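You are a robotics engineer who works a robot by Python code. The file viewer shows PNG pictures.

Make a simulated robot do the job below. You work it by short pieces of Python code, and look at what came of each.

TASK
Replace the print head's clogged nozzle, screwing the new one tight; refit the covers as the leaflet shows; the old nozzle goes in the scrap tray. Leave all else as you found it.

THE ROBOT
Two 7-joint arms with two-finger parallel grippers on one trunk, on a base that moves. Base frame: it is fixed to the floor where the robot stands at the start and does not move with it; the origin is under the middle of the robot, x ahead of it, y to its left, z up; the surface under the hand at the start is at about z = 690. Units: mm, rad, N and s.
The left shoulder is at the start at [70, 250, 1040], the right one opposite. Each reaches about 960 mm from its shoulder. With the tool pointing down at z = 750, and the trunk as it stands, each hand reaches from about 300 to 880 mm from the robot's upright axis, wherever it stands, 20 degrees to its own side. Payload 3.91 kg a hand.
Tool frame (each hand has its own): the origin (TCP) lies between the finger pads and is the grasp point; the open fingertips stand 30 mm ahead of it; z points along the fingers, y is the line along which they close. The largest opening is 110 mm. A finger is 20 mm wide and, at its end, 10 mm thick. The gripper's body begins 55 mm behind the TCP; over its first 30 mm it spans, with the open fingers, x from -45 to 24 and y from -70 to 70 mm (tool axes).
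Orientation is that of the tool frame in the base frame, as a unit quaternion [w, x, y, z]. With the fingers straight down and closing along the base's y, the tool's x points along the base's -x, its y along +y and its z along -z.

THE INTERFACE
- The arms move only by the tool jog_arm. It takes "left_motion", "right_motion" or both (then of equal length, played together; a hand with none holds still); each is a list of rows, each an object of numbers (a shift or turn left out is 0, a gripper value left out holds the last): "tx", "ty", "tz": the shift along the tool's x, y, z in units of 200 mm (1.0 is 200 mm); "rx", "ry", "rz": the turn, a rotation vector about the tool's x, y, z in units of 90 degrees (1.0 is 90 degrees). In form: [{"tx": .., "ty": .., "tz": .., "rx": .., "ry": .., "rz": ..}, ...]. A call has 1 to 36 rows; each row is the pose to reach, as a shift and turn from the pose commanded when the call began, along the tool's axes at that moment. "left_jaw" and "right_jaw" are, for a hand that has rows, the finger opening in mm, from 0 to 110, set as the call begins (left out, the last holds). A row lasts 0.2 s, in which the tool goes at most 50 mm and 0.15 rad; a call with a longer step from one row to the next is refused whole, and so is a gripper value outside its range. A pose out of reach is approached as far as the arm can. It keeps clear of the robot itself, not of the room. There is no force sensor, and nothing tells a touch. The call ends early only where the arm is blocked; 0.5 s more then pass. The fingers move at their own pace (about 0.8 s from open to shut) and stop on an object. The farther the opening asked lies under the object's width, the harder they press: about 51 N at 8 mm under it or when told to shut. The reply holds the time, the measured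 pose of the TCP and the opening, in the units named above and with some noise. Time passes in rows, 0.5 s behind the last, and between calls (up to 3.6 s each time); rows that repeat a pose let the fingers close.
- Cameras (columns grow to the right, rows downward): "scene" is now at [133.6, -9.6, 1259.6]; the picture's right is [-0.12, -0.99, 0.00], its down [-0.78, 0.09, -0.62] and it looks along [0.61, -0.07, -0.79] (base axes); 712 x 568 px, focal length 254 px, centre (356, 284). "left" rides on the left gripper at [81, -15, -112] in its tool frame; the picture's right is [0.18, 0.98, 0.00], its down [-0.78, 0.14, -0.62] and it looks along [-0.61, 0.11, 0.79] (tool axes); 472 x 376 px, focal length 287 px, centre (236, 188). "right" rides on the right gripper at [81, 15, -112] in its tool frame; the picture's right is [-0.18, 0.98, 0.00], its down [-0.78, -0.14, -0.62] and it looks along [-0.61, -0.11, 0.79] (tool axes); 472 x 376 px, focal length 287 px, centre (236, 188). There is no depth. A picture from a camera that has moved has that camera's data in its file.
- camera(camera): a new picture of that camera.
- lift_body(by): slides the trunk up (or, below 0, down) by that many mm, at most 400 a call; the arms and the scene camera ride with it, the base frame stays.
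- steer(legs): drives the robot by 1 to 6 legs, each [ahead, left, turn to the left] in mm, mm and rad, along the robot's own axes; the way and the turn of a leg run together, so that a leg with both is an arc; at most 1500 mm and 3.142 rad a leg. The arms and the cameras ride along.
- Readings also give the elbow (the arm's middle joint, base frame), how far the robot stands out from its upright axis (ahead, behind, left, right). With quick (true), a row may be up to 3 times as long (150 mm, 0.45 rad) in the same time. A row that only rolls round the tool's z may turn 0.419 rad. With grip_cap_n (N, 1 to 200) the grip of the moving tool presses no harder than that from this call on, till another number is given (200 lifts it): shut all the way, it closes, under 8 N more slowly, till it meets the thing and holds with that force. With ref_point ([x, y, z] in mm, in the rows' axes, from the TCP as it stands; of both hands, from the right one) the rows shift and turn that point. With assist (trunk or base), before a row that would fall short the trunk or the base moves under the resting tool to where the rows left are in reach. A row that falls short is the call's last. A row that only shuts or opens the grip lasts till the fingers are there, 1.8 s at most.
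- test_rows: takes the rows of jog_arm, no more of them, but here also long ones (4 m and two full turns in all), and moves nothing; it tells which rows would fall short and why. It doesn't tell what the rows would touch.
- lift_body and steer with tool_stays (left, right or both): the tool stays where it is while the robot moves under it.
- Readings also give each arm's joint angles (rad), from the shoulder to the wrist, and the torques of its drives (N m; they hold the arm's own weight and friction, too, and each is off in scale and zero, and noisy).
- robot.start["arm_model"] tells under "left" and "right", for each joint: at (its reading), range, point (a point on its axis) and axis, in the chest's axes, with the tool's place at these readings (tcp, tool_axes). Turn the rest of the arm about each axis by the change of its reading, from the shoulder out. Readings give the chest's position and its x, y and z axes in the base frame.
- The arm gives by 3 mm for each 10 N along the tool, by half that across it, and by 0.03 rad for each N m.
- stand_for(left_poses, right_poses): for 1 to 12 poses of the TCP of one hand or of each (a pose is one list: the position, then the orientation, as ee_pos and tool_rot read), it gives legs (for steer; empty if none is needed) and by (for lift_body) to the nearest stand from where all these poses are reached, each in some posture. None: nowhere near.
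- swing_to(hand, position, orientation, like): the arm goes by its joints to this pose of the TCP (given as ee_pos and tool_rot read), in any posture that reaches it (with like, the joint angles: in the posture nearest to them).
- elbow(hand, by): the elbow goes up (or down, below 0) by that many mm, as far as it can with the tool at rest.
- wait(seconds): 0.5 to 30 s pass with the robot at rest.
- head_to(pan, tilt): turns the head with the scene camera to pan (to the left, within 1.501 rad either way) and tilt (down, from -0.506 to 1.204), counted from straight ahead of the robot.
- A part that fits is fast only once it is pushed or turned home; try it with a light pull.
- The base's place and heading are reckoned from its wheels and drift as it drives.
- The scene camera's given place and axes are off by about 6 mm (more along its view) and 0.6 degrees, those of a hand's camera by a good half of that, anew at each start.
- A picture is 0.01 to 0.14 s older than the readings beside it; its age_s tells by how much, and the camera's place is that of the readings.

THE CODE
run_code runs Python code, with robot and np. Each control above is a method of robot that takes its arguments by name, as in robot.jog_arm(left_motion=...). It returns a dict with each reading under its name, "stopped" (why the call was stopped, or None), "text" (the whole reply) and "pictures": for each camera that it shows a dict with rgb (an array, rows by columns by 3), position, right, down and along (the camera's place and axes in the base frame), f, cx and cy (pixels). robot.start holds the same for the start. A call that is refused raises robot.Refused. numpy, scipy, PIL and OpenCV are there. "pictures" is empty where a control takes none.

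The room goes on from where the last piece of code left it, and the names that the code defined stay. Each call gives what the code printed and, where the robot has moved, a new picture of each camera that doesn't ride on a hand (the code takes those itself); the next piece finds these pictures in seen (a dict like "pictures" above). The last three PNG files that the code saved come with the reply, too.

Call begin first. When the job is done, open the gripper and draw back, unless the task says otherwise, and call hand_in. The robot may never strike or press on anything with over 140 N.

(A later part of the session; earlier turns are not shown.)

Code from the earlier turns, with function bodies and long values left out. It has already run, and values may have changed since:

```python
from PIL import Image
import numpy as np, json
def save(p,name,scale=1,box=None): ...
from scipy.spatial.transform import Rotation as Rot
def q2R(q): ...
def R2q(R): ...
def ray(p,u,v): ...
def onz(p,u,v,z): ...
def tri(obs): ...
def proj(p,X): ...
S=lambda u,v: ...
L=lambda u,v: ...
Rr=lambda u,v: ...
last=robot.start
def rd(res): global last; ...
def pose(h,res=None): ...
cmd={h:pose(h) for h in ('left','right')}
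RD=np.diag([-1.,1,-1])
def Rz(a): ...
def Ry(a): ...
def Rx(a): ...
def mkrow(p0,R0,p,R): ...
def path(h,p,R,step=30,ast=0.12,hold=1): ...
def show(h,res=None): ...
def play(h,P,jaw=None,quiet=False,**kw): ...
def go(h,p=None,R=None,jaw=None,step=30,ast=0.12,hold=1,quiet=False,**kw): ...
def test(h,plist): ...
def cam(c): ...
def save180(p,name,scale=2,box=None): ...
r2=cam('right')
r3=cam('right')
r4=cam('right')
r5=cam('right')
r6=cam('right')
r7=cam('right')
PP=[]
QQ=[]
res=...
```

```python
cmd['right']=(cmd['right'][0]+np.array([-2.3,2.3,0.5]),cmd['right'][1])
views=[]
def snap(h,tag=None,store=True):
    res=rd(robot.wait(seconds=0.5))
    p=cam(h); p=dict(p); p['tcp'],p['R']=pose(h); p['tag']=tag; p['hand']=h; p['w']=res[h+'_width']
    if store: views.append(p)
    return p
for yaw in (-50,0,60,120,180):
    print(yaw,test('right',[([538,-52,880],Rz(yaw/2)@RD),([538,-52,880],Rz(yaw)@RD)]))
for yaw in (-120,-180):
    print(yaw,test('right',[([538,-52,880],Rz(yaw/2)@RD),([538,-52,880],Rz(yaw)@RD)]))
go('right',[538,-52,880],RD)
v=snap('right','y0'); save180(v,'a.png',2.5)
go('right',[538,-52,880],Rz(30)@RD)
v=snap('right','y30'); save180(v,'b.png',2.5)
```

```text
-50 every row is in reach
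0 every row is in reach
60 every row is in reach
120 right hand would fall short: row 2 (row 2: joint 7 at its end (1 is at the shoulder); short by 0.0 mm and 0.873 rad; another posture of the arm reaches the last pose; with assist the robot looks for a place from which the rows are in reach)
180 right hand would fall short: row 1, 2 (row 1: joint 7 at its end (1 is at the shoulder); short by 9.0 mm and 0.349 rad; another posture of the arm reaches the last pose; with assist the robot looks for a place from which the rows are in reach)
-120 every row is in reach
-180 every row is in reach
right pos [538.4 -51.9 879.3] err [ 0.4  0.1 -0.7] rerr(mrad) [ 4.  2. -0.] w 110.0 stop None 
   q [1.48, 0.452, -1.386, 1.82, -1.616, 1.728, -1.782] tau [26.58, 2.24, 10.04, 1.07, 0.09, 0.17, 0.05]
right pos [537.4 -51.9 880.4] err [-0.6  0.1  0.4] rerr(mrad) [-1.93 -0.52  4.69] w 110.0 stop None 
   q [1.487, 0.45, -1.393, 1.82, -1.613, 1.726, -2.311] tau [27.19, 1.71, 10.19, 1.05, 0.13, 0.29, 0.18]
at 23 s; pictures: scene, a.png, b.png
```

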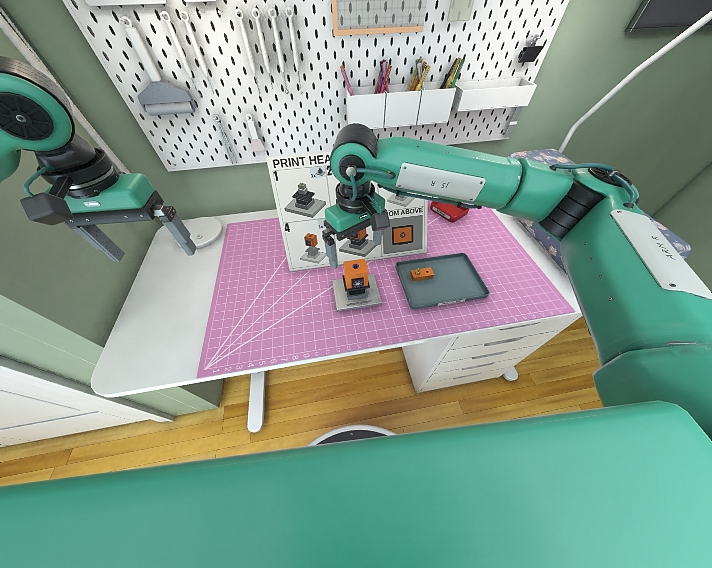

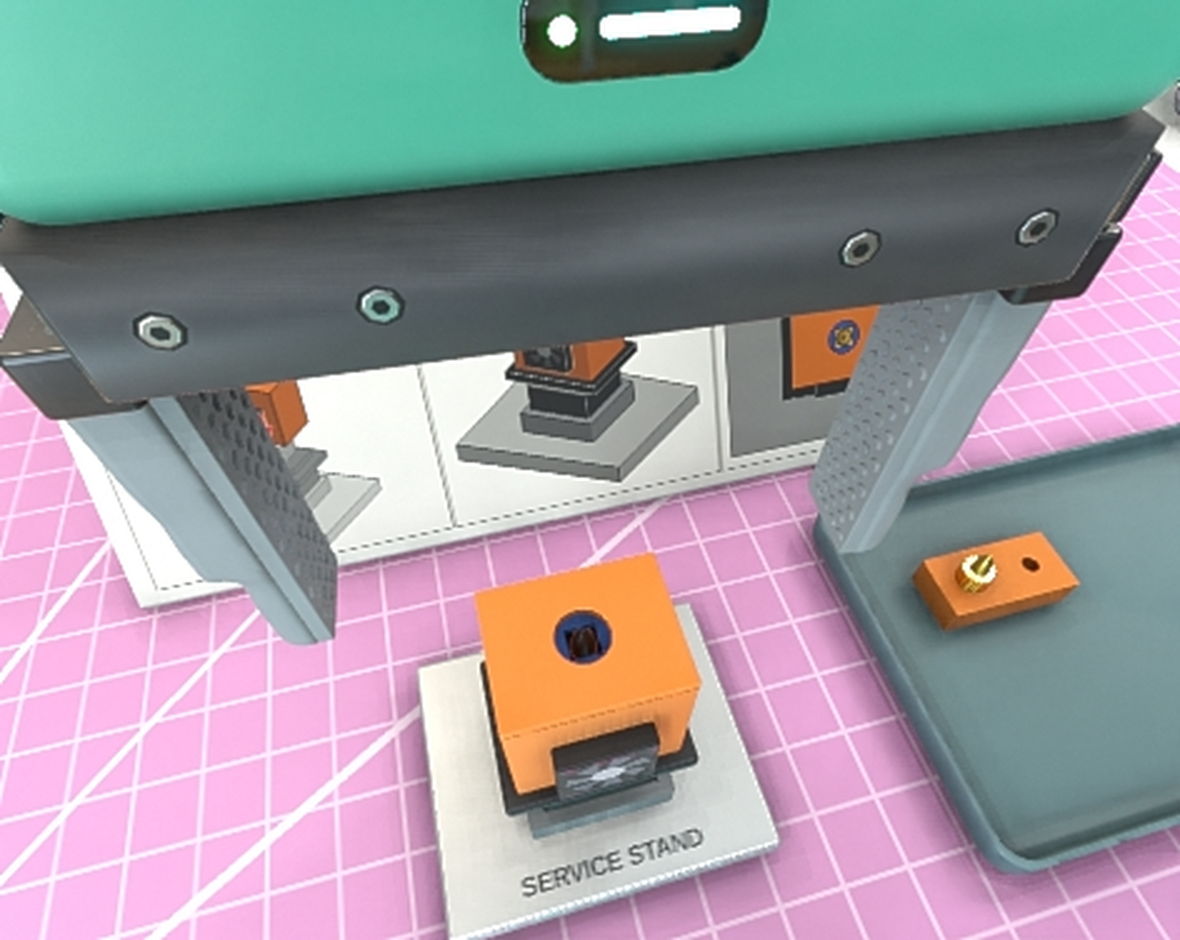

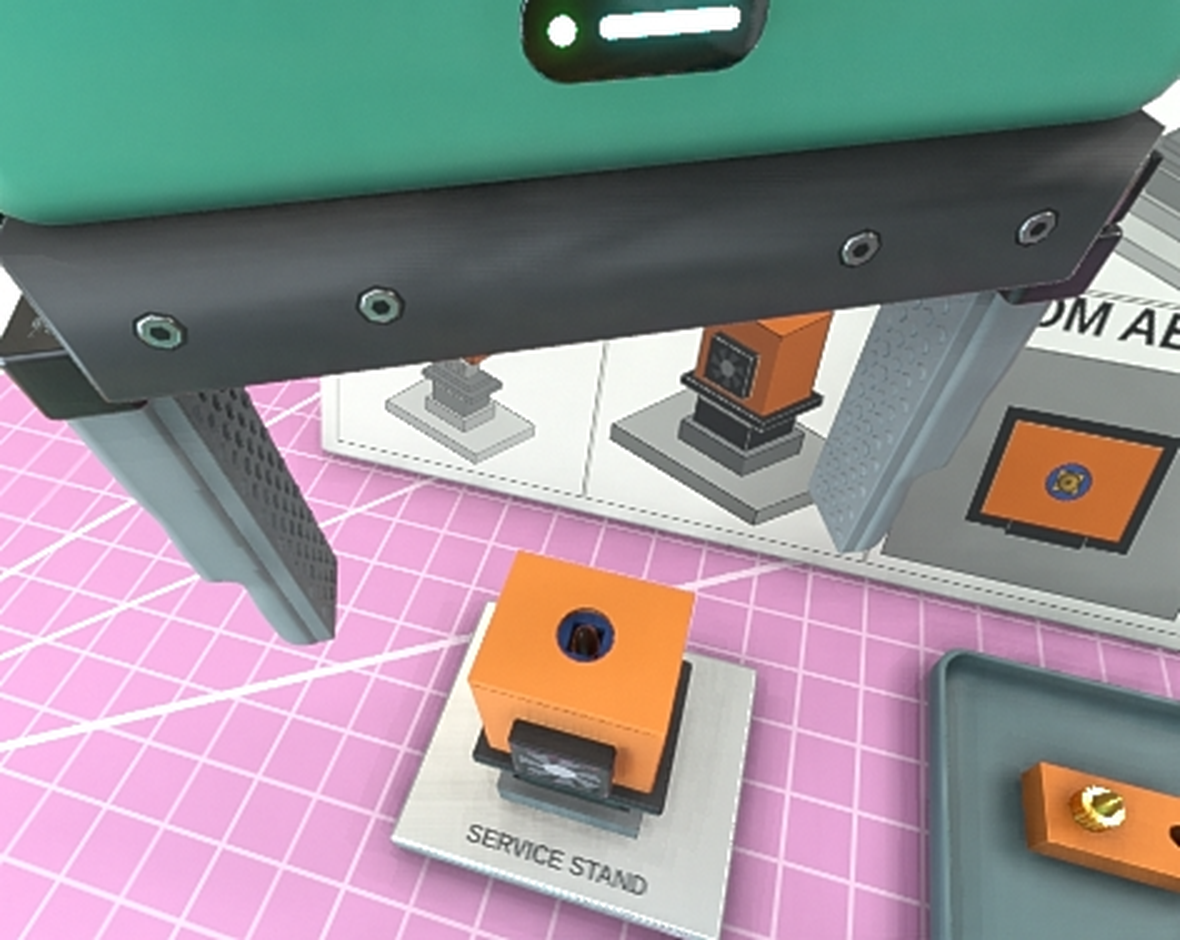

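```python
def goyaw(h,p,yaw0,yaw1,tilt=np.eye(3),jaw=None,quiet=True,ast=0.25):
    # pure vertical-tool yaw sweep
    p0=cmd[h][0]; p=np.array(p,float)
    n=max(1,int(np.ceil(max(abs(np.radians(yaw1-yaw0))/(0.12 if np.linalg.norm(p-p0)>0.01 else ast),np.linalg.norm(p-p0)/30))))
    P=[(p0+(p-p0)*i/n,Rz(yaw0+(yaw1-yaw0)*i/n)@RD) for i in range(1,n+1)]
    return play(h,P+[P[-1]],jaw,quiet)
y=30
for yy,p in ((60,[538,-52,880]),(-45,[538,-52,880]),(-90,[538,-52,880]),(-135,[538,-52,880]),(-180,[538,-52,880]),(-225,[538,-52,880]),(-180,[520,-130,900]),(-90,[540,-180,900])):
    goyaw('right',p,y,yy); y=yy; show('right'); snap('right','y%d'%yy)
def sheet(vs,name,cols=3,scale=1):
    W,H=int(472*scale),int(376*scale)
    rows=(len(vs)+cols-1)//cols
    im=Image.new('RGB',(W*cols,H*rows))
    for i,v in enumerate(vs): im.paste(Image.fromarray(np.asarray(v['rgb']).astype(np.uint8)).resize((W,H),Image.LANCZOS).rotate(180),(W*(i%cols),H*(i//cols)))
    im.save(name)
sheet(views[2:],'a.png')
```

```text
right pos [537.8 -52.3 880.7] err [-0.2 -0.3  0.7] rerr(mrad) [-3.73  2.46  0.03] w 110.0 stop None 
   q [1.492, 0.45, -1.398, 1.817, -1.607, 1.724, -2.831] tau [27.56, 0.83, 9.97, 0.99, 0.11, 0.46, 0.08]
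right pos [537.1 -51.7 879.9] err [-0.9  0.3 -0.1] rerr(mrad) [-1.85  0.77 -3.11] w 110.0 stop None 
   q [1.466, 0.447, -1.368, 1.82, -1.628, 1.745, -0.995] tau [27.18, 2.17, 9.39, 0.97, 0.16, 0.26, 0.12]
right pos [537.8 -52.7 879.5] err [-0.2 -0.7 -0.5] rerr(mrad) [-2.83 -5.66 -5.66] w 110.0 stop None 
   q [1.456, 0.445, -1.354, 1.824, -1.639, 1.759, -0.206] tau [27.49, 1.69, 9.54, 1.25, 0.02, 0.2, 0.05]
right pos [538.  -52.6 879.2] err [ 0.  -0.6 -0.8] rerr(mrad) [-4.46  0.32 -1.36] w 110.0 stop None 
   q [1.438, 0.442, -1.335, 1.82, -1.648, 1.775, 0.574] tau [26.11, 0.52, 10.09, 1.0, 0.13, 0.36, 0.01]
right pos [538.5 -52.7 879.4] err [ 0.5 -0.7 -0.6] rerr(mrad) [ 2.  0. -4.] w 110.0 stop None 
   q [1.503, 0.452, -1.398, 1.819, -1.599, 1.723, 1.363] tau [27.49, 1.41, 9.96, 1.21, 0.19, 0.35, -0.03]
right pos [538.1 -51.3 880.1] err [0.1 0.7 0.1] rerr(mrad) [-2.3  -5.54 -0.49] w 110.0 stop None 
   q [1.496, 0.45, -1.389, 1.822, -1.609, 1.731, 2.15] tau [26.87, 0.87, 9.65, 1.12, 0.01, 0.25, 0.13]
right pos [ 519.9 -130.9  900.5] err [-0.1 -0.9  0.5] rerr(mrad) [ 6. -4. -2.] w 110.0 stop None 
   q [1.504, 0.651, -1.342, 1.957, -1.553, 1.759, 1.302] tau [25.35, 0.35, 9.61, -0.29, 0.14, 0.4, 0.09]
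right pos [ 539.9 -181.4  898.1] err [-0.1 -1.4 -1.9] rerr(mrad) [-2.83  2.83 -0.  ] w 110.0 stop None 
   q [1.482, 0.747, -1.326, 1.923, -1.571, 1.766, -0.401] tau [24.09, 1.71, 9.61, -0.03, 0.05, 0.25, 0.09]
at 40 s; pictures: scene, a.png
```

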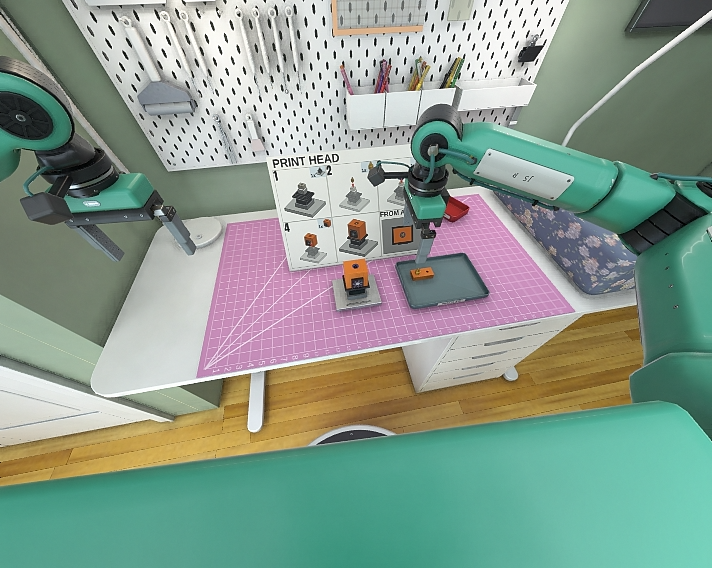

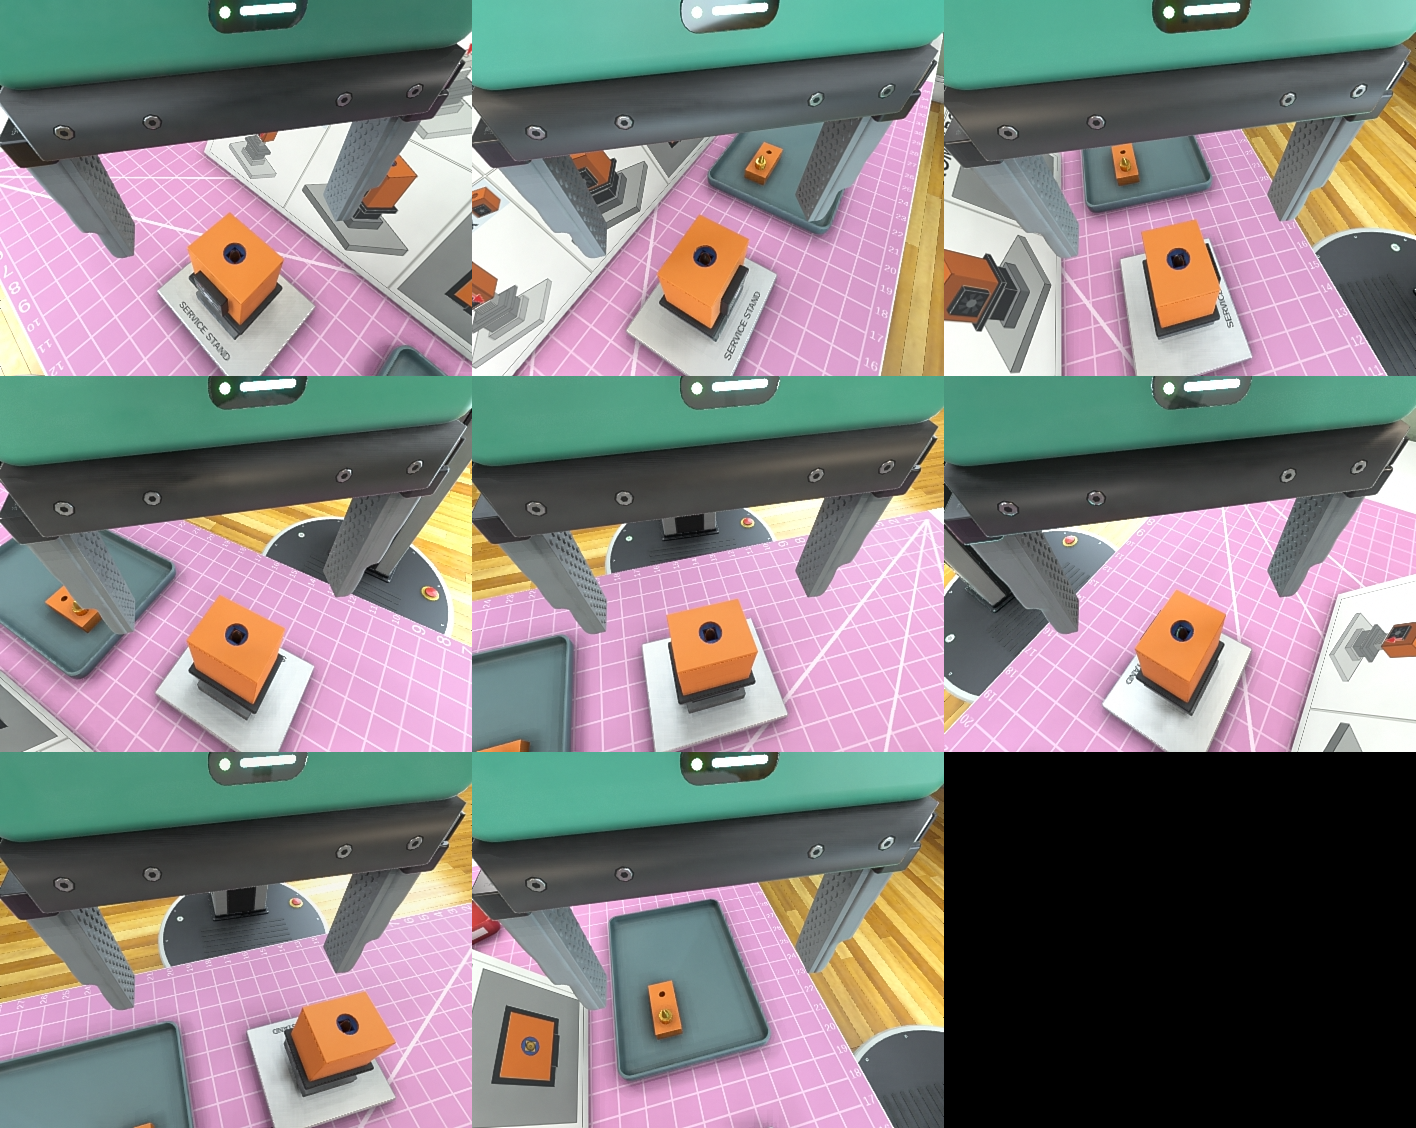

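```python
goyaw('right',[540,-180,900],-90,0); snap('right','t0')
go('right',[540,-150,890],Rx(25)@RD); snap('right','t1')
go('right',[520,-120,890],Rx(-25)@RD); snap('right','t2')
go('right',[500,-130,880],Ry(-25)@RD); snap('right','t3')
go('right',[560,-130,900],Ry(12)@RD); snap('right','t4')
go('right',[540,-130,900],RD)
import cv2
from scipy import ndimage as ndi
def ridge_pts(v):
    im=np.asarray(v['rgb']).astype(np.float32)
    Rr_,G,B=im[...,0],im[...,1],im[...,2]
    bl=cv2.medianBlur(im.astype(np.uint8),9).astype(np.float32)
    pink=(bl[...,0]-bl[...,1]>20)&(bl[...,2]-bl[...,1]>12)&(bl[...,0]>130)&(bl[...,1]>80)
    pink=ndi.binary_erosion(pink,iterations=4)
    sg=1.1
    gx=ndi.gaussian_filter(G,sg,order=(0,1));gy=ndi.gaussian_filter(G,sg,order=(1,0))
    gxx=ndi.gaussian_filter(G,sg,order=(0,2));gyy=ndi.gaussian_filter(G,sg,order=(2,0));gxy=ndi.gaussian_filter(G,sg,order=(1,1))
    tr=(gxx+gyy)/2; df=np.sqrt(((gxx-gyy)/2)**2+gxy**2); l1=tr-df; l2=tr+df
    nx=gxy; ny=l1-gxx; alt=np.hypot(nx,ny)<np.hypot(l1-gyy,gxy)
    nx,ny=np.where(alt,l1-gyy,nx),np.where(alt,gxy,ny); nn=np.hypot(nx,ny)+1e-9; nx/=nn; ny/=nn
    t=-(gx*nx+gy*ny)/(l1-1e-9)
    ok=pink&(l1<-3)&(np.abs(l2)<0.25*np.abs(l1))&(np.abs(t*nx)<=.5)&(np.abs(t*ny)<=.5)
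    yy,xx=np.nonzero(ok)
    return np.c_[xx+(t*nx)[ok]+.5,yy+(t*ny)[ok]+.5,nx[ok],ny[ok]]
for v in views: v['rp']=ridge_pts(v)
print([len(v['rp']) for v in views])
def camM(v): return np.array(v['position'],float),np.c_[v['right'],v['down'],v['along']]
def bp(v,uv,z,o=None,M=None):
    if o is None:o,M=camM(v)
    d=np.c_[(uv[:,0]-v['cx'])/v['f'],(uv[:,1]-v['cy'])/v['f'],np.ones(len(uv))]@M.T
    return o+d*((z-o[2])/d[:,2])[:,None]
im=Image.new('RGB',(1200,1500),'white'); from PIL import ImageDraw; dr=ImageDraw.Draw(im)
import colorsys
for i,v in enumerate(views):
    X=bp(v,v['rp'],690); c=tuple(int(220*a) for a in colorsys.hsv_to_rgb(i/len(views),1,1))
    for x in X: dr.point(((x[0]-350)*3,(x[1]+300)*3),c)
im.save('a.png')
```

```text
right pos [ 539.1 -149.3  889.1] err [-0.9  0.7 -0.9] rerr(mrad) [ 5.13 -0.43  1.95] w 110.0 stop None 
   q [1.3, 0.838, -1.175, 1.948, -1.464, 1.426, -2.072] tau [23.32, 2.63, 9.56, 1.43, 0.25, -0.09, 0.04]
right pos [ 521.2 -119.2  890.2] err [1.2 0.8 0.2] rerr(mrad) [0.73 0.43 1.95] w 110.0 stop None 
   q [1.772, 0.428, -1.754, 1.859, -1.499, 1.854, -1.745] tau [25.82, 1.02, 9.19, -0.61, 0.13, 0.64, 0.07]
right pos [ 498.9 -131.1  880.3] err [-1.1 -1.1  0.3] rerr(mrad) [ 2.39 -1.22 -1.52] w 110.0 stop None 
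   q [1.763, 0.714, -1.747, 2.262, -1.936, 1.433, -1.552] tau [21.75, -0.47, 8.42, -0.89, -0.36, 0.18, 0.03]
right pos [ 558.3 -131.2  900.1] err [-1.7 -1.2  0.1] rerr(mrad) [ 3.98 -1.15 -0.42] w 110.0 stop None 
   q [1.717, 0.583, -1.651, 1.698, -1.265, 1.641, -2.028] tau [27.08, 0.8, 9.98, -0.45, 0.27, 0.31, 0.17]
right pos [ 540.8 -129.4  900. ] err [0.8 0.6 0. ] rerr(mrad) [ 6. -4.  2.] w 110.0 stop None 
   q [1.768, 0.646, -1.677, 1.895, -1.421, 1.524, -1.904] tau [25.62, -0.76, 10.07, -1.18, 0.22, 0.35, -0.05]
[3223, 3079, 3903, 2876, 2334, 3483, 4212, 4198, 3334, 2077, 2292, 3160, 2698, 1801, 2890]
at 53 s; pictures: scene, a.png
```

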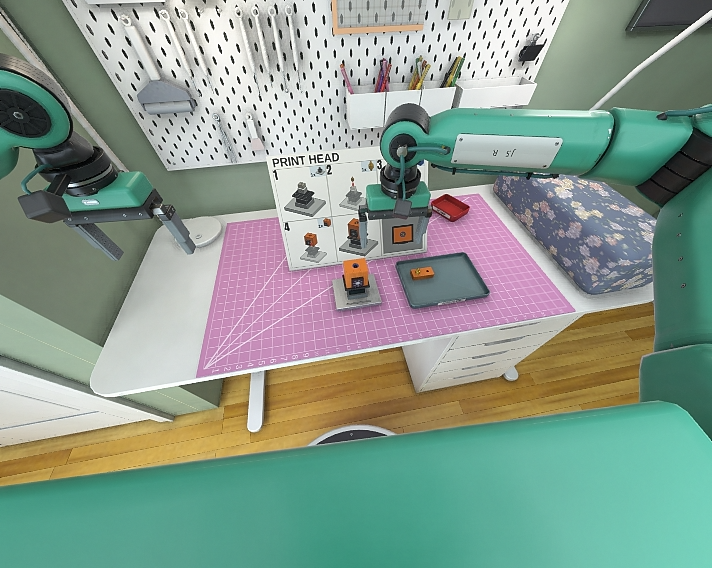

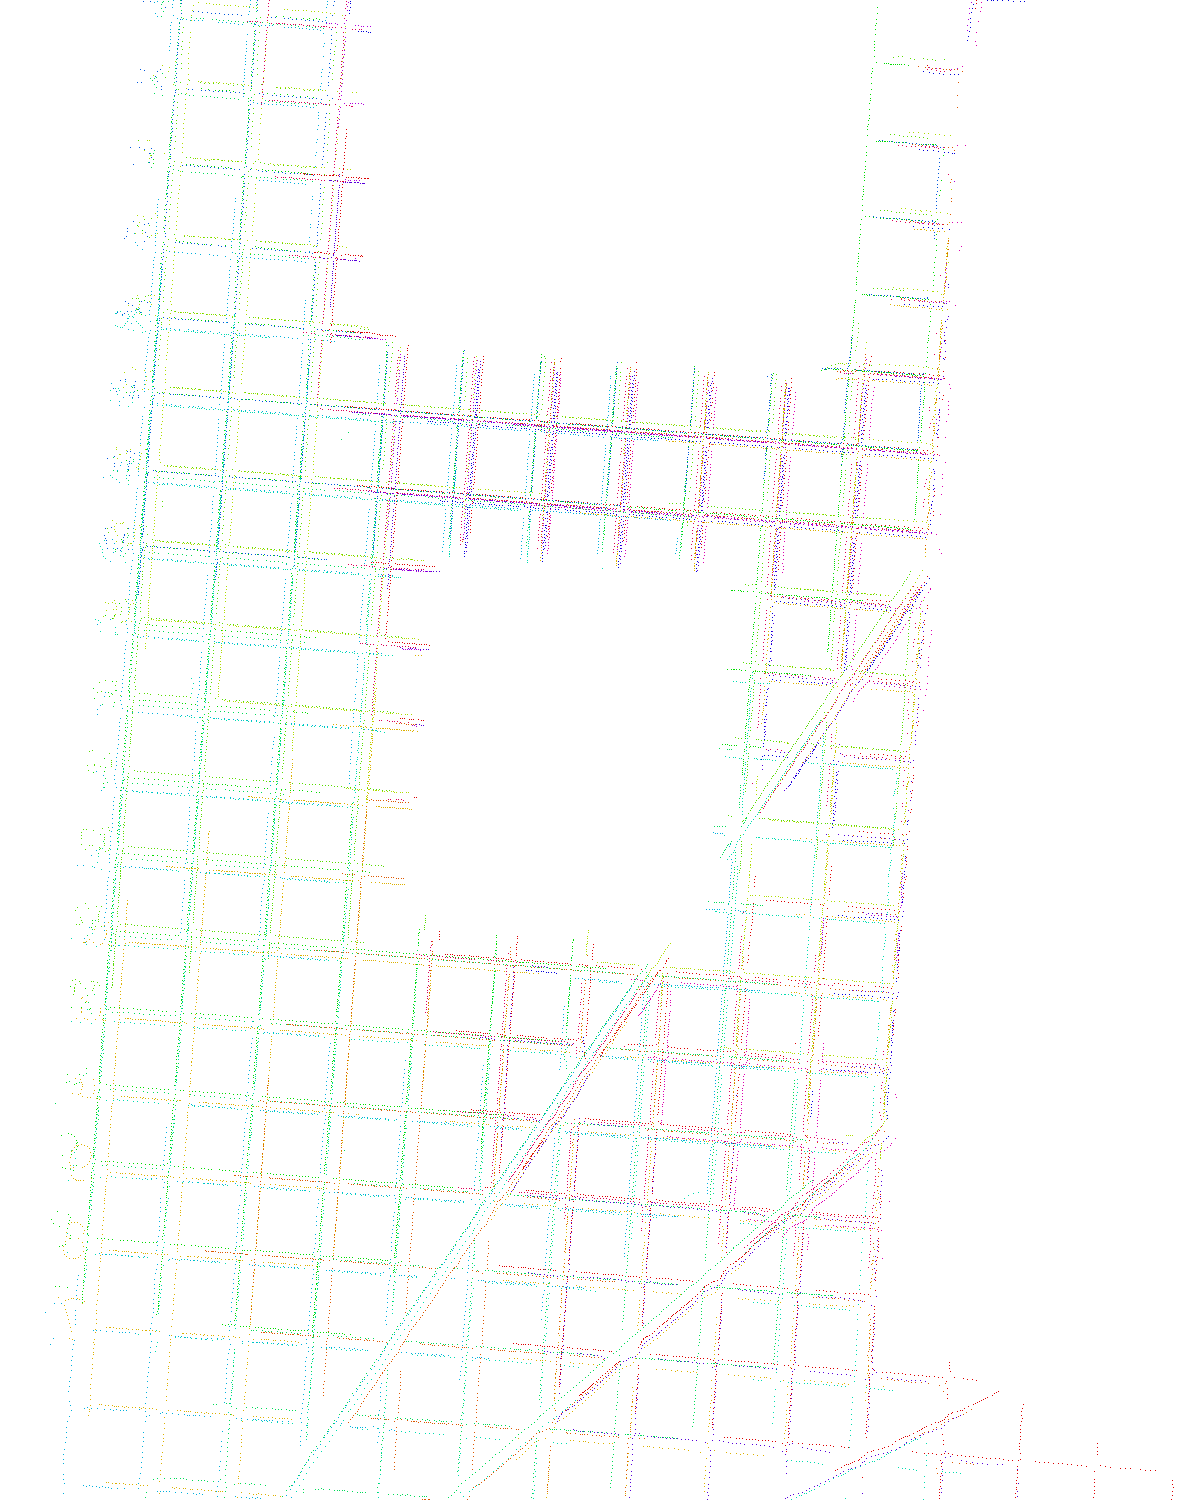

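```python
from scipy.optimize import least_squares
def corrcam(v,c):
    o,M=camM(v); return o+M@c[:3], M@Rot.from_rotvec(c[3:6]/1000).as_matrix()
G0=np.array([540.,-50.])
def gridres(v,o,M,g,k1=0,df=0,sub=1):
    z,ang,pitch,a0,b0=g[:5]
    rp=v['rp'][::sub]
    def f(uv):
        x=(uv[:,0]-v['cx'])/(v['f']+df); y=(uv[:,1]-v['cy'])/(v['f']+df); s=1+k1*(x*x+y*y)
        d=np.c_[x*s,y*s,np.ones(len(x))]@M.T
        X=(o+d*((z-o[2])/d[:,2])[:,None])[:,:2]-G0
        ca,sa=np.cos(ang),np.sin(ang)
        return np.c_[X[:,0]*ca+X[:,1]*sa-a0,-X[:,0]*sa+X[:,1]*ca-b0]
    A=f(rp[:,:2]); T=f(rp[:,:2]+np.c_[-rp[:,3],rp[:,2]])-A; N=f(rp[:,:2]+rp[:,2:4])-A
    T/=np.linalg.norm(T,axis=1)[:,None]
    k=(np.abs(T[:,0])>np.abs(T[:,1])).astype(int)  # line along a -> constraint on b
    i=np.arange(len(A)); good=np.abs(T[i,k])<0.2
    r=(A[i,k]+pitch/2)%pitch-pitch/2
    return r/np.maximum(np.abs(N[i,k]),0.3),good,r
best=None
v=views[0];o,M=camM(v)
ang=np.radians(4.2)
for a0 in np.arange(0,25.7,1):
    for b0 in np.arange(0,25.7,1):
        c=sum(np.sum(np.minimum(np.abs(gridres(v,*camM(v),[690,ang,25.7,a0,b0],sub=20)[2]),4)) for v in views[:8:2])
        if best is None or c<best[0]: best=(c,a0,b0)
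print(best)
x=np.r_[690,ang,25.7,best[1],best[2],np.zeros(8)]
def allres(x,masks,vs):
    out=[]
    for v,m in zip(vs,masks):
        o,M=corrcam(v,x[5:11]); out.append(gridres(v,o,M,x[:5],x[11]*USEK,x[12]*USEK,sub=3)[0][m])
    return np.concatenate(out+[x[11:13]*0.01])
for USEK,th in ((0,7),(0,4),(0,2),(0,1.5),(1,1.5),(1,1.2)):
    masks=[]
    for v in views:
        o,M=corrcam(v,x[5:11]); r_,g_,_=gridres(v,o,M,x[:5],x[11],x[12],sub=3); masks.append(g_&(np.abs(r_)<th))
    sol=least_squares(allres,x,args=(masks,views),loss='soft_l1',f_scale=0.5,x_scale='jac'); x=sol.x
    print(USEK,th,x,np.degrees(x[1]),'k1',x[11],'rms',np.sqrt(np.mean(sol.fun**2)),len(sol.fun))
    if not USEK: xR=x.copy()
for v,m in zip(views,masks):
    o,M=corrcam(v,x[5:11]); r_=gridres(v,o,M,x[:5],x[11],x[12],sub=3)[0][m]; print(v['tag'],len(r_),np.sqrt(np.mean(r_**2)).round(2))
```

```text
(np.float64(1494.477386986525), np.float64(11.0), np.float64(21.0))
0 7 [694.31   0.06  25.23   8.56  20.7    0.62  -0.97   0.01   3.61  -5.51
   9.04   0.     0.  ] 3.6686914258606764 k1 0.0 rms 0.6374592058869422 13266
0 4 [694.31   0.06  25.23   8.57  20.7    0.61  -0.99   0.01   3.57  -5.48
   9.04   0.     0.  ] 3.666442597455148 k1 0.0 rms 0.6223270718904061 13356
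0 2 [694.29   0.06  25.24   8.57  20.7    0.62  -0.97  -0.01   3.62  -5.54
   9.15   0.     0.  ] 3.659927367866063 k1 0.0 rms 0.6080842027096725 13321
0 1.5 [694.21   0.06  25.24   8.58  20.71   0.62  -0.96   0.05   3.73  -5.56
   9.22   0.     0.  ] 3.6566433900750828 k1 0.0 rms 0.5812183024309698 13148
1 1.5 [694.29   0.06  25.24   8.57  20.71   0.59  -0.84   0.69   3.98  -5.52
   9.29  -0.    -0.71] 3.6500882246786257 k1 -0.0004349138315020804 rms 0.5789866938860418 13145
1 1.2 [694.12   0.06  25.24   8.63  20.73   0.64  -1.06   0.62   3.7   -5.8
   9.86  -0.    -0.51] 3.6283518230888814 k1 -0.0006804348584620306 rms 0.5281060697658243 12638
y0 854 0.67
y30 722 0.65
y60 1139 0.4
y-45 856 0.32
y-90 688 0.3
y-135 1112 0.52
y-180 1033 0.72
y-225 1217 0.51
y-180 898 0.56
y-90 638 0.33
t0 663 0.62
t1 850 0.44
t2 839 0.36
t3 367 0.62
t4 760 0.66
at 53 s; pictures: none, as the robot has not moved
```

```python
g=xR[:5]; cR=xR[5:11]
def pnp(v,c,g,prior=(3,5),sub=1):
    o,M=corrcam(v,c)
    if 'rp' not in v: v['rp']=ridge_pts(v)
    tcp=v['tcp']
    def mk(d):
        dR=Rot.from_rotvec(d[3:]/1000).as_matrix(); return tcp+d[:3]+dR@(o-tcp),dR@M
    d=np.zeros(6)
    for th in (4,2,1):
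        r_,g_,_=gridres(v,*mk(d),g,sub=sub); m=g_&(np.abs(r_)<th)
        sol=least_squares(lambda d:np.r_[gridres(v,*mk(d),g,sub=sub)[0][m],d[:3]/prior[0],d[3:]/prior[1]],d,loss='soft_l1',f_scale=0.5); d=sol.x
    return d,np.sqrt(np.mean(sol.fun[:-6]**2)),mk(d)
for v in views:
    d,e,_=pnp(v,cR,g); print(v['tag'],d,round(e,2))
```

```text
y0 [-0.92  0.8   0.9  -1.9   1.39 -1.31] 0.24
y30 [ 0.55  0.88 -0.32 -0.99 -2.91 -0.13] 0.2
y60 [-0.6   0.31 -0.16 -1.34 -3.95 -1.3 ] 0.24
y-45 [-0.56  0.37 -0.55 -2.78 -1.73  1.02] 0.23
y-90 [-0.31  1.03  0.26 -4.49 -1.92  0.21] 0.23
y-135 [-0.25 -0.61  0.11 -0.57 -0.02 -1.98] 0.21
y-180 [-0.23 -0.09  1.26  1.74 -0.22  0.98] 0.2
y-225 [ 0.38 -0.23 -0.81  1.02 -0.11  0.9 ] 0.21
y-180 [ 0.47 -0.08 -1.23  0.91 -0.58  1.86] 0.2
y-90 [ 0.37  0.33  0.68 -0.81  0.18  0.62] 0.26
t0 [-0.71 -0.28 -0.59 -1.29  0.86  0.35] 0.24
t1 [-0.5   0.79  0.29 -1.04  0.09 -0.4 ] 0.24
t2 [ 0.31 -0.44 -1.21 -1.66  1.25  0.97] 0.21
t3 [ 0.1  -0.71 -0.94 -2.86  0.94  0.41] 0.22
t4 [ 0.6   0.55  0.7   0.77 -0.11  1.95] 0.24
at 53 s; pictures: none, as the robot has not moved
```

```python
CAL={'right':cR}
def refine(v):
    d,e,(o,M)=pnp(v,CAL[v['hand']],g,prior=(1.0,2.5))
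    v['d']=d; v['e']=e
    v['c']=dict(position=o,right=M[:,0],down=M[:,1],along=M[:,2],f=v['f'],cx=v['cx'],cy=v['cy'],rgb=v['rgb'])
    v['tcp_t']=v['tcp']+d[:3]
    return v
for v in views: refine(v)
def projN(c,X):
    d=np.atleast_2d(X)-c['position'];z=d@c['along']
    return np.c_[c['cx']+c['f']*(d@c['right'])/z,c['cy']+c['f']*(d@c['down'])/z]
def samp(img,uv): return ndi.map_coordinates(img,[uv[...,1]-.5,uv[...,0]-.5],order=1,mode='nearest')
def rect(cx,cy,z,ang,a,b):
    R=Rz(ang); return np.array([[cx,cy,z]+R@np.array([sx*a,sy*b,0]) for sx,sy in ((1,1),(-1,1),(-1,-1),(1,-1))])
def circ(cx,cy,z,r,n=32):
    t=np.linspace(0,2*np.pi,n,endpoint=False); return np.c_[cx+r*np.cos(t),cy+r*np.sin(t),np.full(n,z)]
def overlay(v,polys,center,half=50,scale=5,rot=True):
    c=v['c'] if 'c' in v else v
    u0=np.round(projN(c,center)[0]).astype(int)-half
    im=Image.fromarray(np.asarray(v['rgb']).astype(np.uint8)).crop((u0[0],u0[1],u0[0]+2*half,u0[1]+2*half)).resize((2*half*scale,)*2,Image.BICUBIC)
    dr=ImageDraw.Draw(im)
    for P in polys:
        uv=(projN(c,P)-u0)*scale
        if len(uv)==1: dr.ellipse([uv[0,0]-2,uv[0,1]-2,uv[0,0]+2,uv[0,1]+2],outline=(0,255,0))
        else: dr.line([tuple(a) for a in uv]+[tuple(uv[0])],fill=(0,255,0),width=1)
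    return im.rotate(180) if rot else im
def tile(ims,name,cols=3):
    W,H=ims[0].size; rows=(len(ims)+cols-1)//cols; im=Image.new('RGB',(W*min(cols,len(ims)),H*rows))
    for i,a in enumerate(ims): im.paste(a,(W*(i%cols),H*(i//cols)))
    im.save(name)
def orange(v):
    im=np.asarray(v['rgb']).astype(float); return (im[...,0]-im[...,2])
def edgefind(img,c,P,Q,rng=4,sign=1):
    # P points on edge, Q points slightly outward; returns uv of strongest drop (sign=1) of img going outward
    a=projN(c,P); n=projN(c,Q)-a; n/=np.linalg.norm(n,axis=1)[:,None]
    s=np.arange(-rng,rng+.01,0.25)
    pr=samp(img,a[:,None,:]+s[None,:,None]*n[:,None,:]); gr=-sign*ndi.gaussian_filter1d(pr,2,axis=1,order=1)*4
    k=np.clip(gr.argmax(1),1,len(s)-2); i=np.arange(len(k))
    den=gr[i,k-1]-2*gr[i,k]+gr[i,k+1]; off=np.where(np.abs(den)>1e-9,0.5*(gr[i,k-1]-gr[i,k+1])/np.where(den==0,1,den),0).clip(-1,1)
    return a+(s[k]+off*.25)[:,None]*n,gr[i,k]
def fitrect(vs,x0,imgf,rngs=(8,4,2),gmin=20,fix=()):
    x=np.array(x0,float)
    for rng in rngs:
        obs=[]
        for v in vs:
            c=v['c']; C=rect(*x); ctr=C.mean(0); img=imgf(v)
            for k in range(4):
                A,B=C[k],C[(k+1)%4]; out=(A+B)/2-ctr; out/=np.linalg.norm(out)
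                if (c['position']-(A+B)/2)@out>-5: continue
                P=A+np.linspace(.12,.88,15)[:,None]*(B-A)
                uv,gr=edgefind(img,c,P,P+out,rng); m=gr>gmin
                if m.any(): obs.append((c,k,uv[m]))
        def res(x):
            C=rect(*x);o=[]
            for c,k,uv in obs:
                a,b=projN(c,C[[k,(k+1)%4]]); t=(b-a)/np.linalg.norm(b-a); o.append((uv-a)@np.array([-t[1],t[0]]))
            return np.concatenate(o+[[(x[i]-x0[i])*100 for i in fix]])
        sol=least_squares(res,x,loss='soft_l1',f_scale=.3);x=sol.x
    return x,np.sqrt(np.mean(sol.fun**2)),len(sol.fun)
def fitcirc(vs,x0,imgf,sign=-1,rngs=(5,3,2),gmin=15,fix=(),faronly=False):
    x=np.array(x0,float)
    for rng in rngs:
        obs=[]
        for v in vs:
            c=v['c']; P=circ(*x); Q=circ(*x[:3],x[3]+1)
            uv,gr=edgefind(imgf(v),c,P,Q,rng,sign); m=gr>gmin
            if faronly: m&=np.sum((c['position']-P)*(Q-P),axis=1)<0
            obs.append((c,uv[m]))
        def res(x):
            o=[]
            for c,uv in obs:
                X=bp(c,uv,x[2]); o.append(np.hypot(X[:,0]-x[0],X[:,1]-x[1])-x[3])
            return np.concatenate(o+[[(x[i]-x0[i])*100 for i in fix]])
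        sol=least_squares(res,x,loss='soft_l1',f_scale=.2);x=sol.x
    return x,np.sqrt(np.mean(sol.fun**2)),len(sol.fun)
hc=fitcirc(views[:9],[538,-52,810,8],orange); print(hc)
sh=fitrect(views[:9],[*hc[0][:3],3,23,27],orange); print(sh)
tile([overlay(v,[rect(*sh[0]),circ(*hc[0])],hc[0][:3],half=65,scale=4) for v in views[:9:1][:6]],'a.png')
```

```text
(array([539.71, -50.88, 807.6 ,   7.68]), np.float64(0.16307638116958606), 288)
(array([539.68, -50.92, 807.87,   3.65,  20.99,  26.91]), np.float64(0.2210185615407086), 285)
at 53 s; pictures: a.png
```

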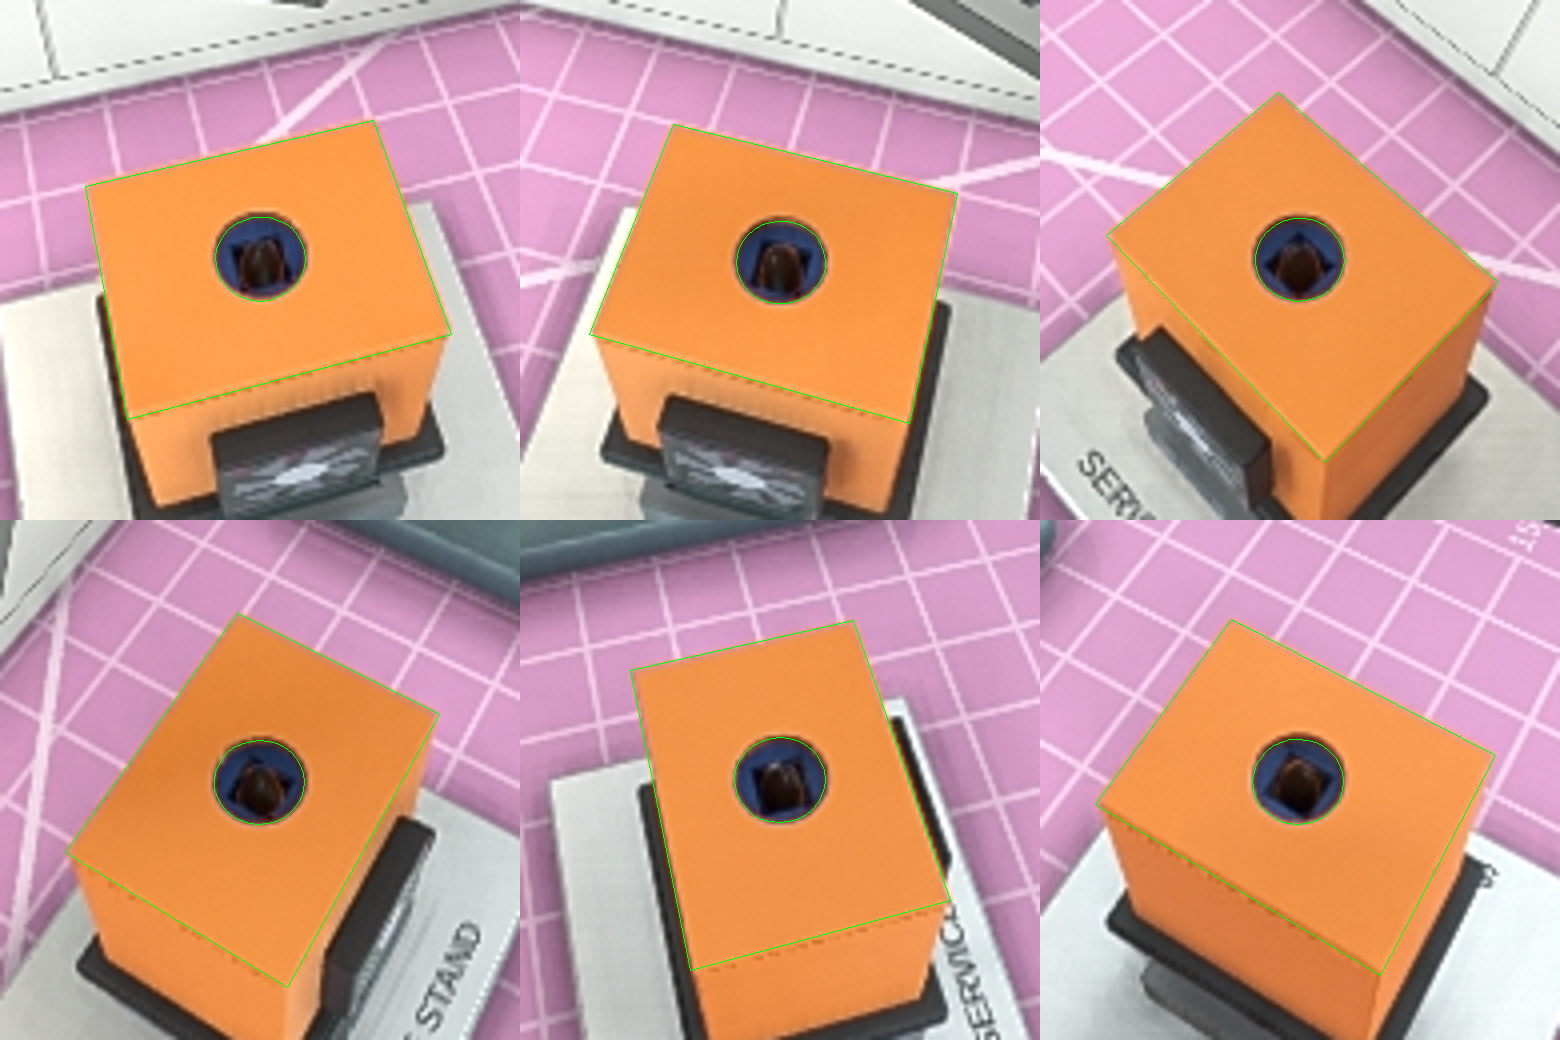

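```python
HC=np.array([539.7,-50.9]); HA=3.65
def toolpts(v,P): 
    # points given in tool frame -> camera dict from readings (+calibration)
    o,M=corrcam(v,CAL[v['hand']]); c=dict(position=o,right=M[:,0],down=M[:,1],along=M[:,2],f=v['f'],cx=v['cx'],cy=v['cy'],rgb=v['rgb'])
    return c,np.asarray(P,float)@v['R'].T+v['tcp']
v=views[10]
ims=[]
for sy in (1,-1):
    c,P=toolpts(v,[[10,55*sy,30],[-10,55*sy,30],[-10,55*sy,-10],[10,55*sy,-10]])
    c,Q=toolpts(v,[[10,55*sy,30],[-10,55*sy,30],[-10,65*sy,30],[10,65*sy,30]])
    ims.append(overlay(c,[P,Q],P[:2].mean(0),half=45,scale=7))
tile(ims,'a.png')
tile([overlay(v,[rect(*HC,808,HA,21,27),rect(*HC,758,HA,21,27),rect(*HC,706,HA,55,55)],np.r_[HC,760],half=90,scale=4) for v in (views[0],views[5],views[13],views[11])],'b.png',2)
def Rside(az,pitch,camup=True):
    # tool z points along azimuth az (deg), pitched down by pitch
    z=np.array([np.cos(np.radians(az))*np.cos(np.radians(pitch)),np.sin(np.radians(az))*np.cos(np.radians(pitch)),-np.sin(np.radians(pitch))])
    up=np.array([0,0,1.])-z*z[2]; up/=np.linalg.norm(up); x=up if camup else -up
    return np.c_[x,np.cross(z,x),z]
for az in (-86,-60,-45):
    for pit,cu in ((15,True),(30,False)):
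        R=Rside(az,pit,cu); p=np.r_[HC,790]-np.r_[R[:2,2]/np.linalg.norm(R[:2,2]),0]*120
        print(az,pit,cu,p,test('left',[(p,R)]))
print(last['left_joint angles'])
```

```text
-86 15 True [531.33  68.81 790.  ] every row is in reach
-86 30 False [531.33  68.81 790.  ] every row is in reach
-60 15 True [479.7   53.02 790.  ] every row is in reach
-60 30 False [479.7   53.02 790.  ] every row is in reach
-45 15 True [454.85  33.95 790.  ] every row is in reach
-45 30 False [454.85  33.95 790.  ] every row is in reach
[1.649, 1.07, -1.283, 2.066, 1.778, -1.864, 1.031]
at 53 s; pictures: scene, a.png, b.png
```

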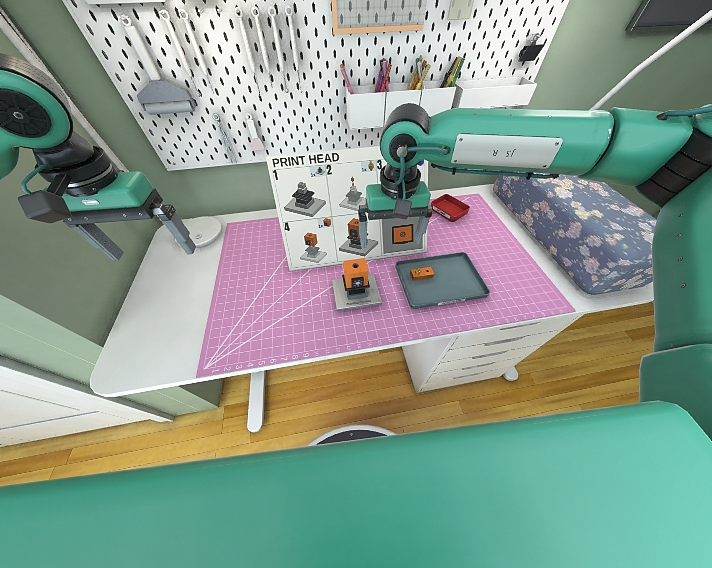

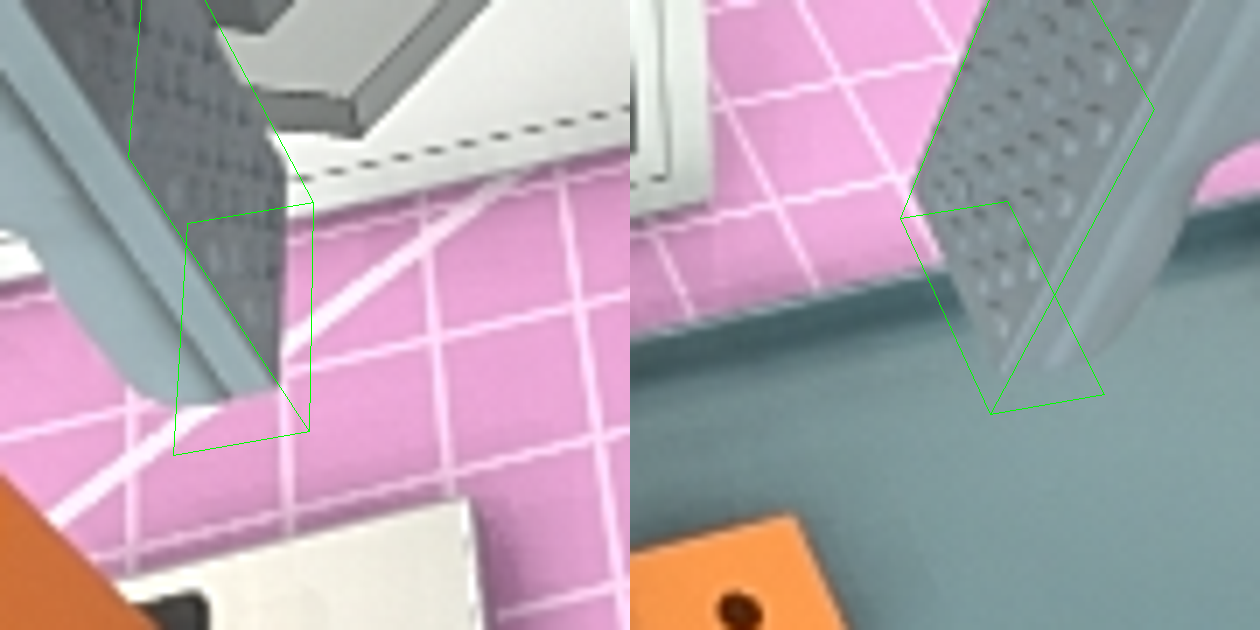

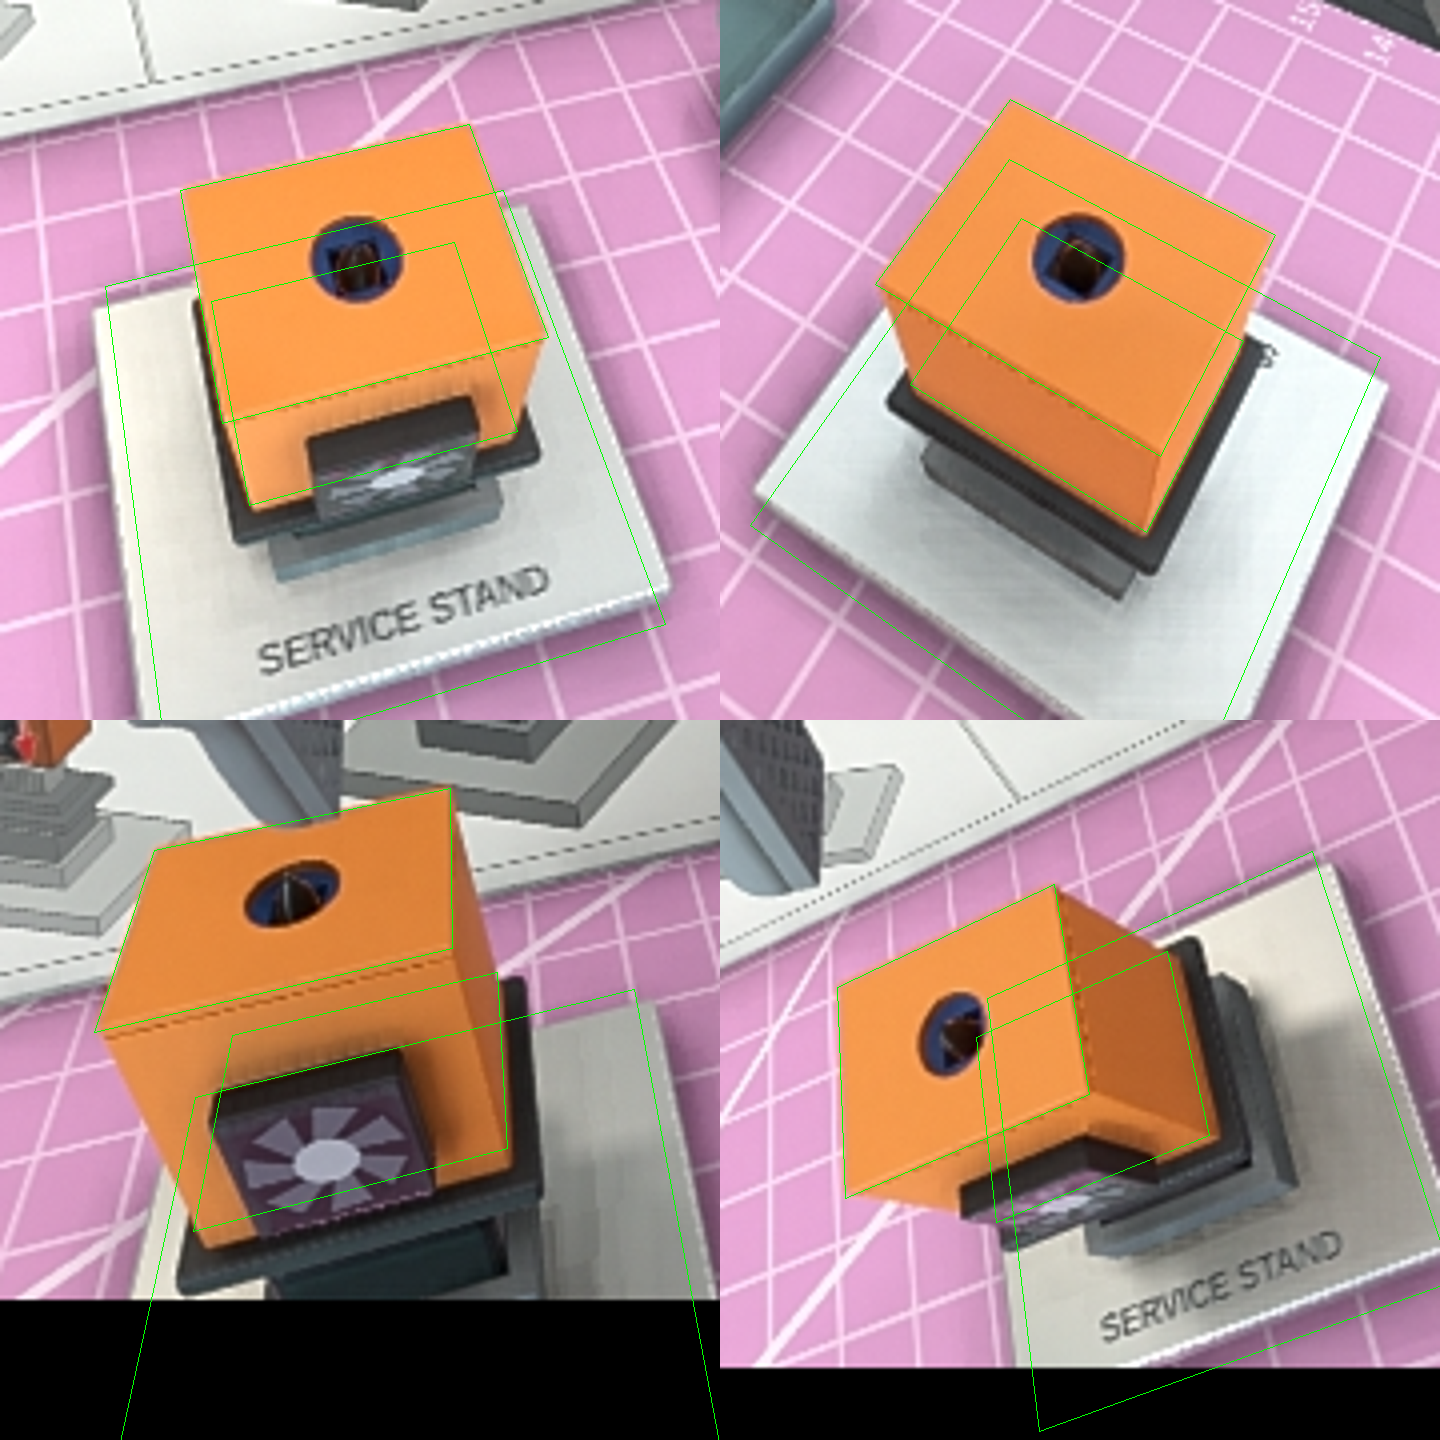

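```python
go('left',None,None,hold=0)
cmd['left']=(cmd['left'][0]+np.array([-2.4,-2.0,1.0]),cmd['left'][1])
lv=[]
go('left',[500,180,930],RD); lv.append(snap('left','l0',False))
go('left',[500,160,900],Rz(-60)@RD); lv.append(snap('left','l1',False))
print(test('left',[([520,160,870],Rside(-86,60)),([531,120,820],Rside(-86,20))]))
print(test('left',[([520,160,870],Rside(-86,60,False)),([531,100,820],Rside(-86,35,False))]))
print(Rside(-86,60),Rside(-86,60,False),cmd['left'][1])
```

```text
left pos [478.8 300.2 981.1] err [-1.2  0.2  1.1] rerr(mrad) [0. 0. 0.] w 110.0 stop None 
   q [1.649, 1.07, -1.283, 2.066, 1.778, -1.862, 1.033] tau [16.29, -1.14, 9.32, -2.39, -0.17, 0.02, 0.03]
left pos [501.5 181.9 932.1] err [1.5 1.9 2.1] rerr(mrad) [0. 2. 0.] w 110.0 stop None 
   q [1.569, 0.789, -1.353, 2.032, 1.665, -1.766, 1.253] tau [20.39, 0.08, 10.3, -1.23, -0.16, 0.17, -0.11]
left pos [500.8 161.  900.3] err [0.8 1.  0.3] rerr(mrad) [ 3.46 -2.   -0.03] w 110.0 stop None 
   q [1.517, 0.744, -1.374, 2.039, 1.602, -1.735, 0.246] tau [19.63, -0.32, 10.83, -1.64, -0.12, 0.16, 0.04]
every row is in reach
every row is in reach
[[ 0.06 -1.    0.03]
 [-0.86 -0.07 -0.5 ]
 [ 0.5   0.   -0.87]] [[-0.06  1.    0.03]
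 [ 0.86  0.07 -0.5 ]
 [-0.5   0.   -0.87]] [[-0.5   0.87 -0.  ]
 [ 0.87  0.5  -0.  ]
 [ 0.    0.   -1.  ]]
at 57 s; pictures: scene
```

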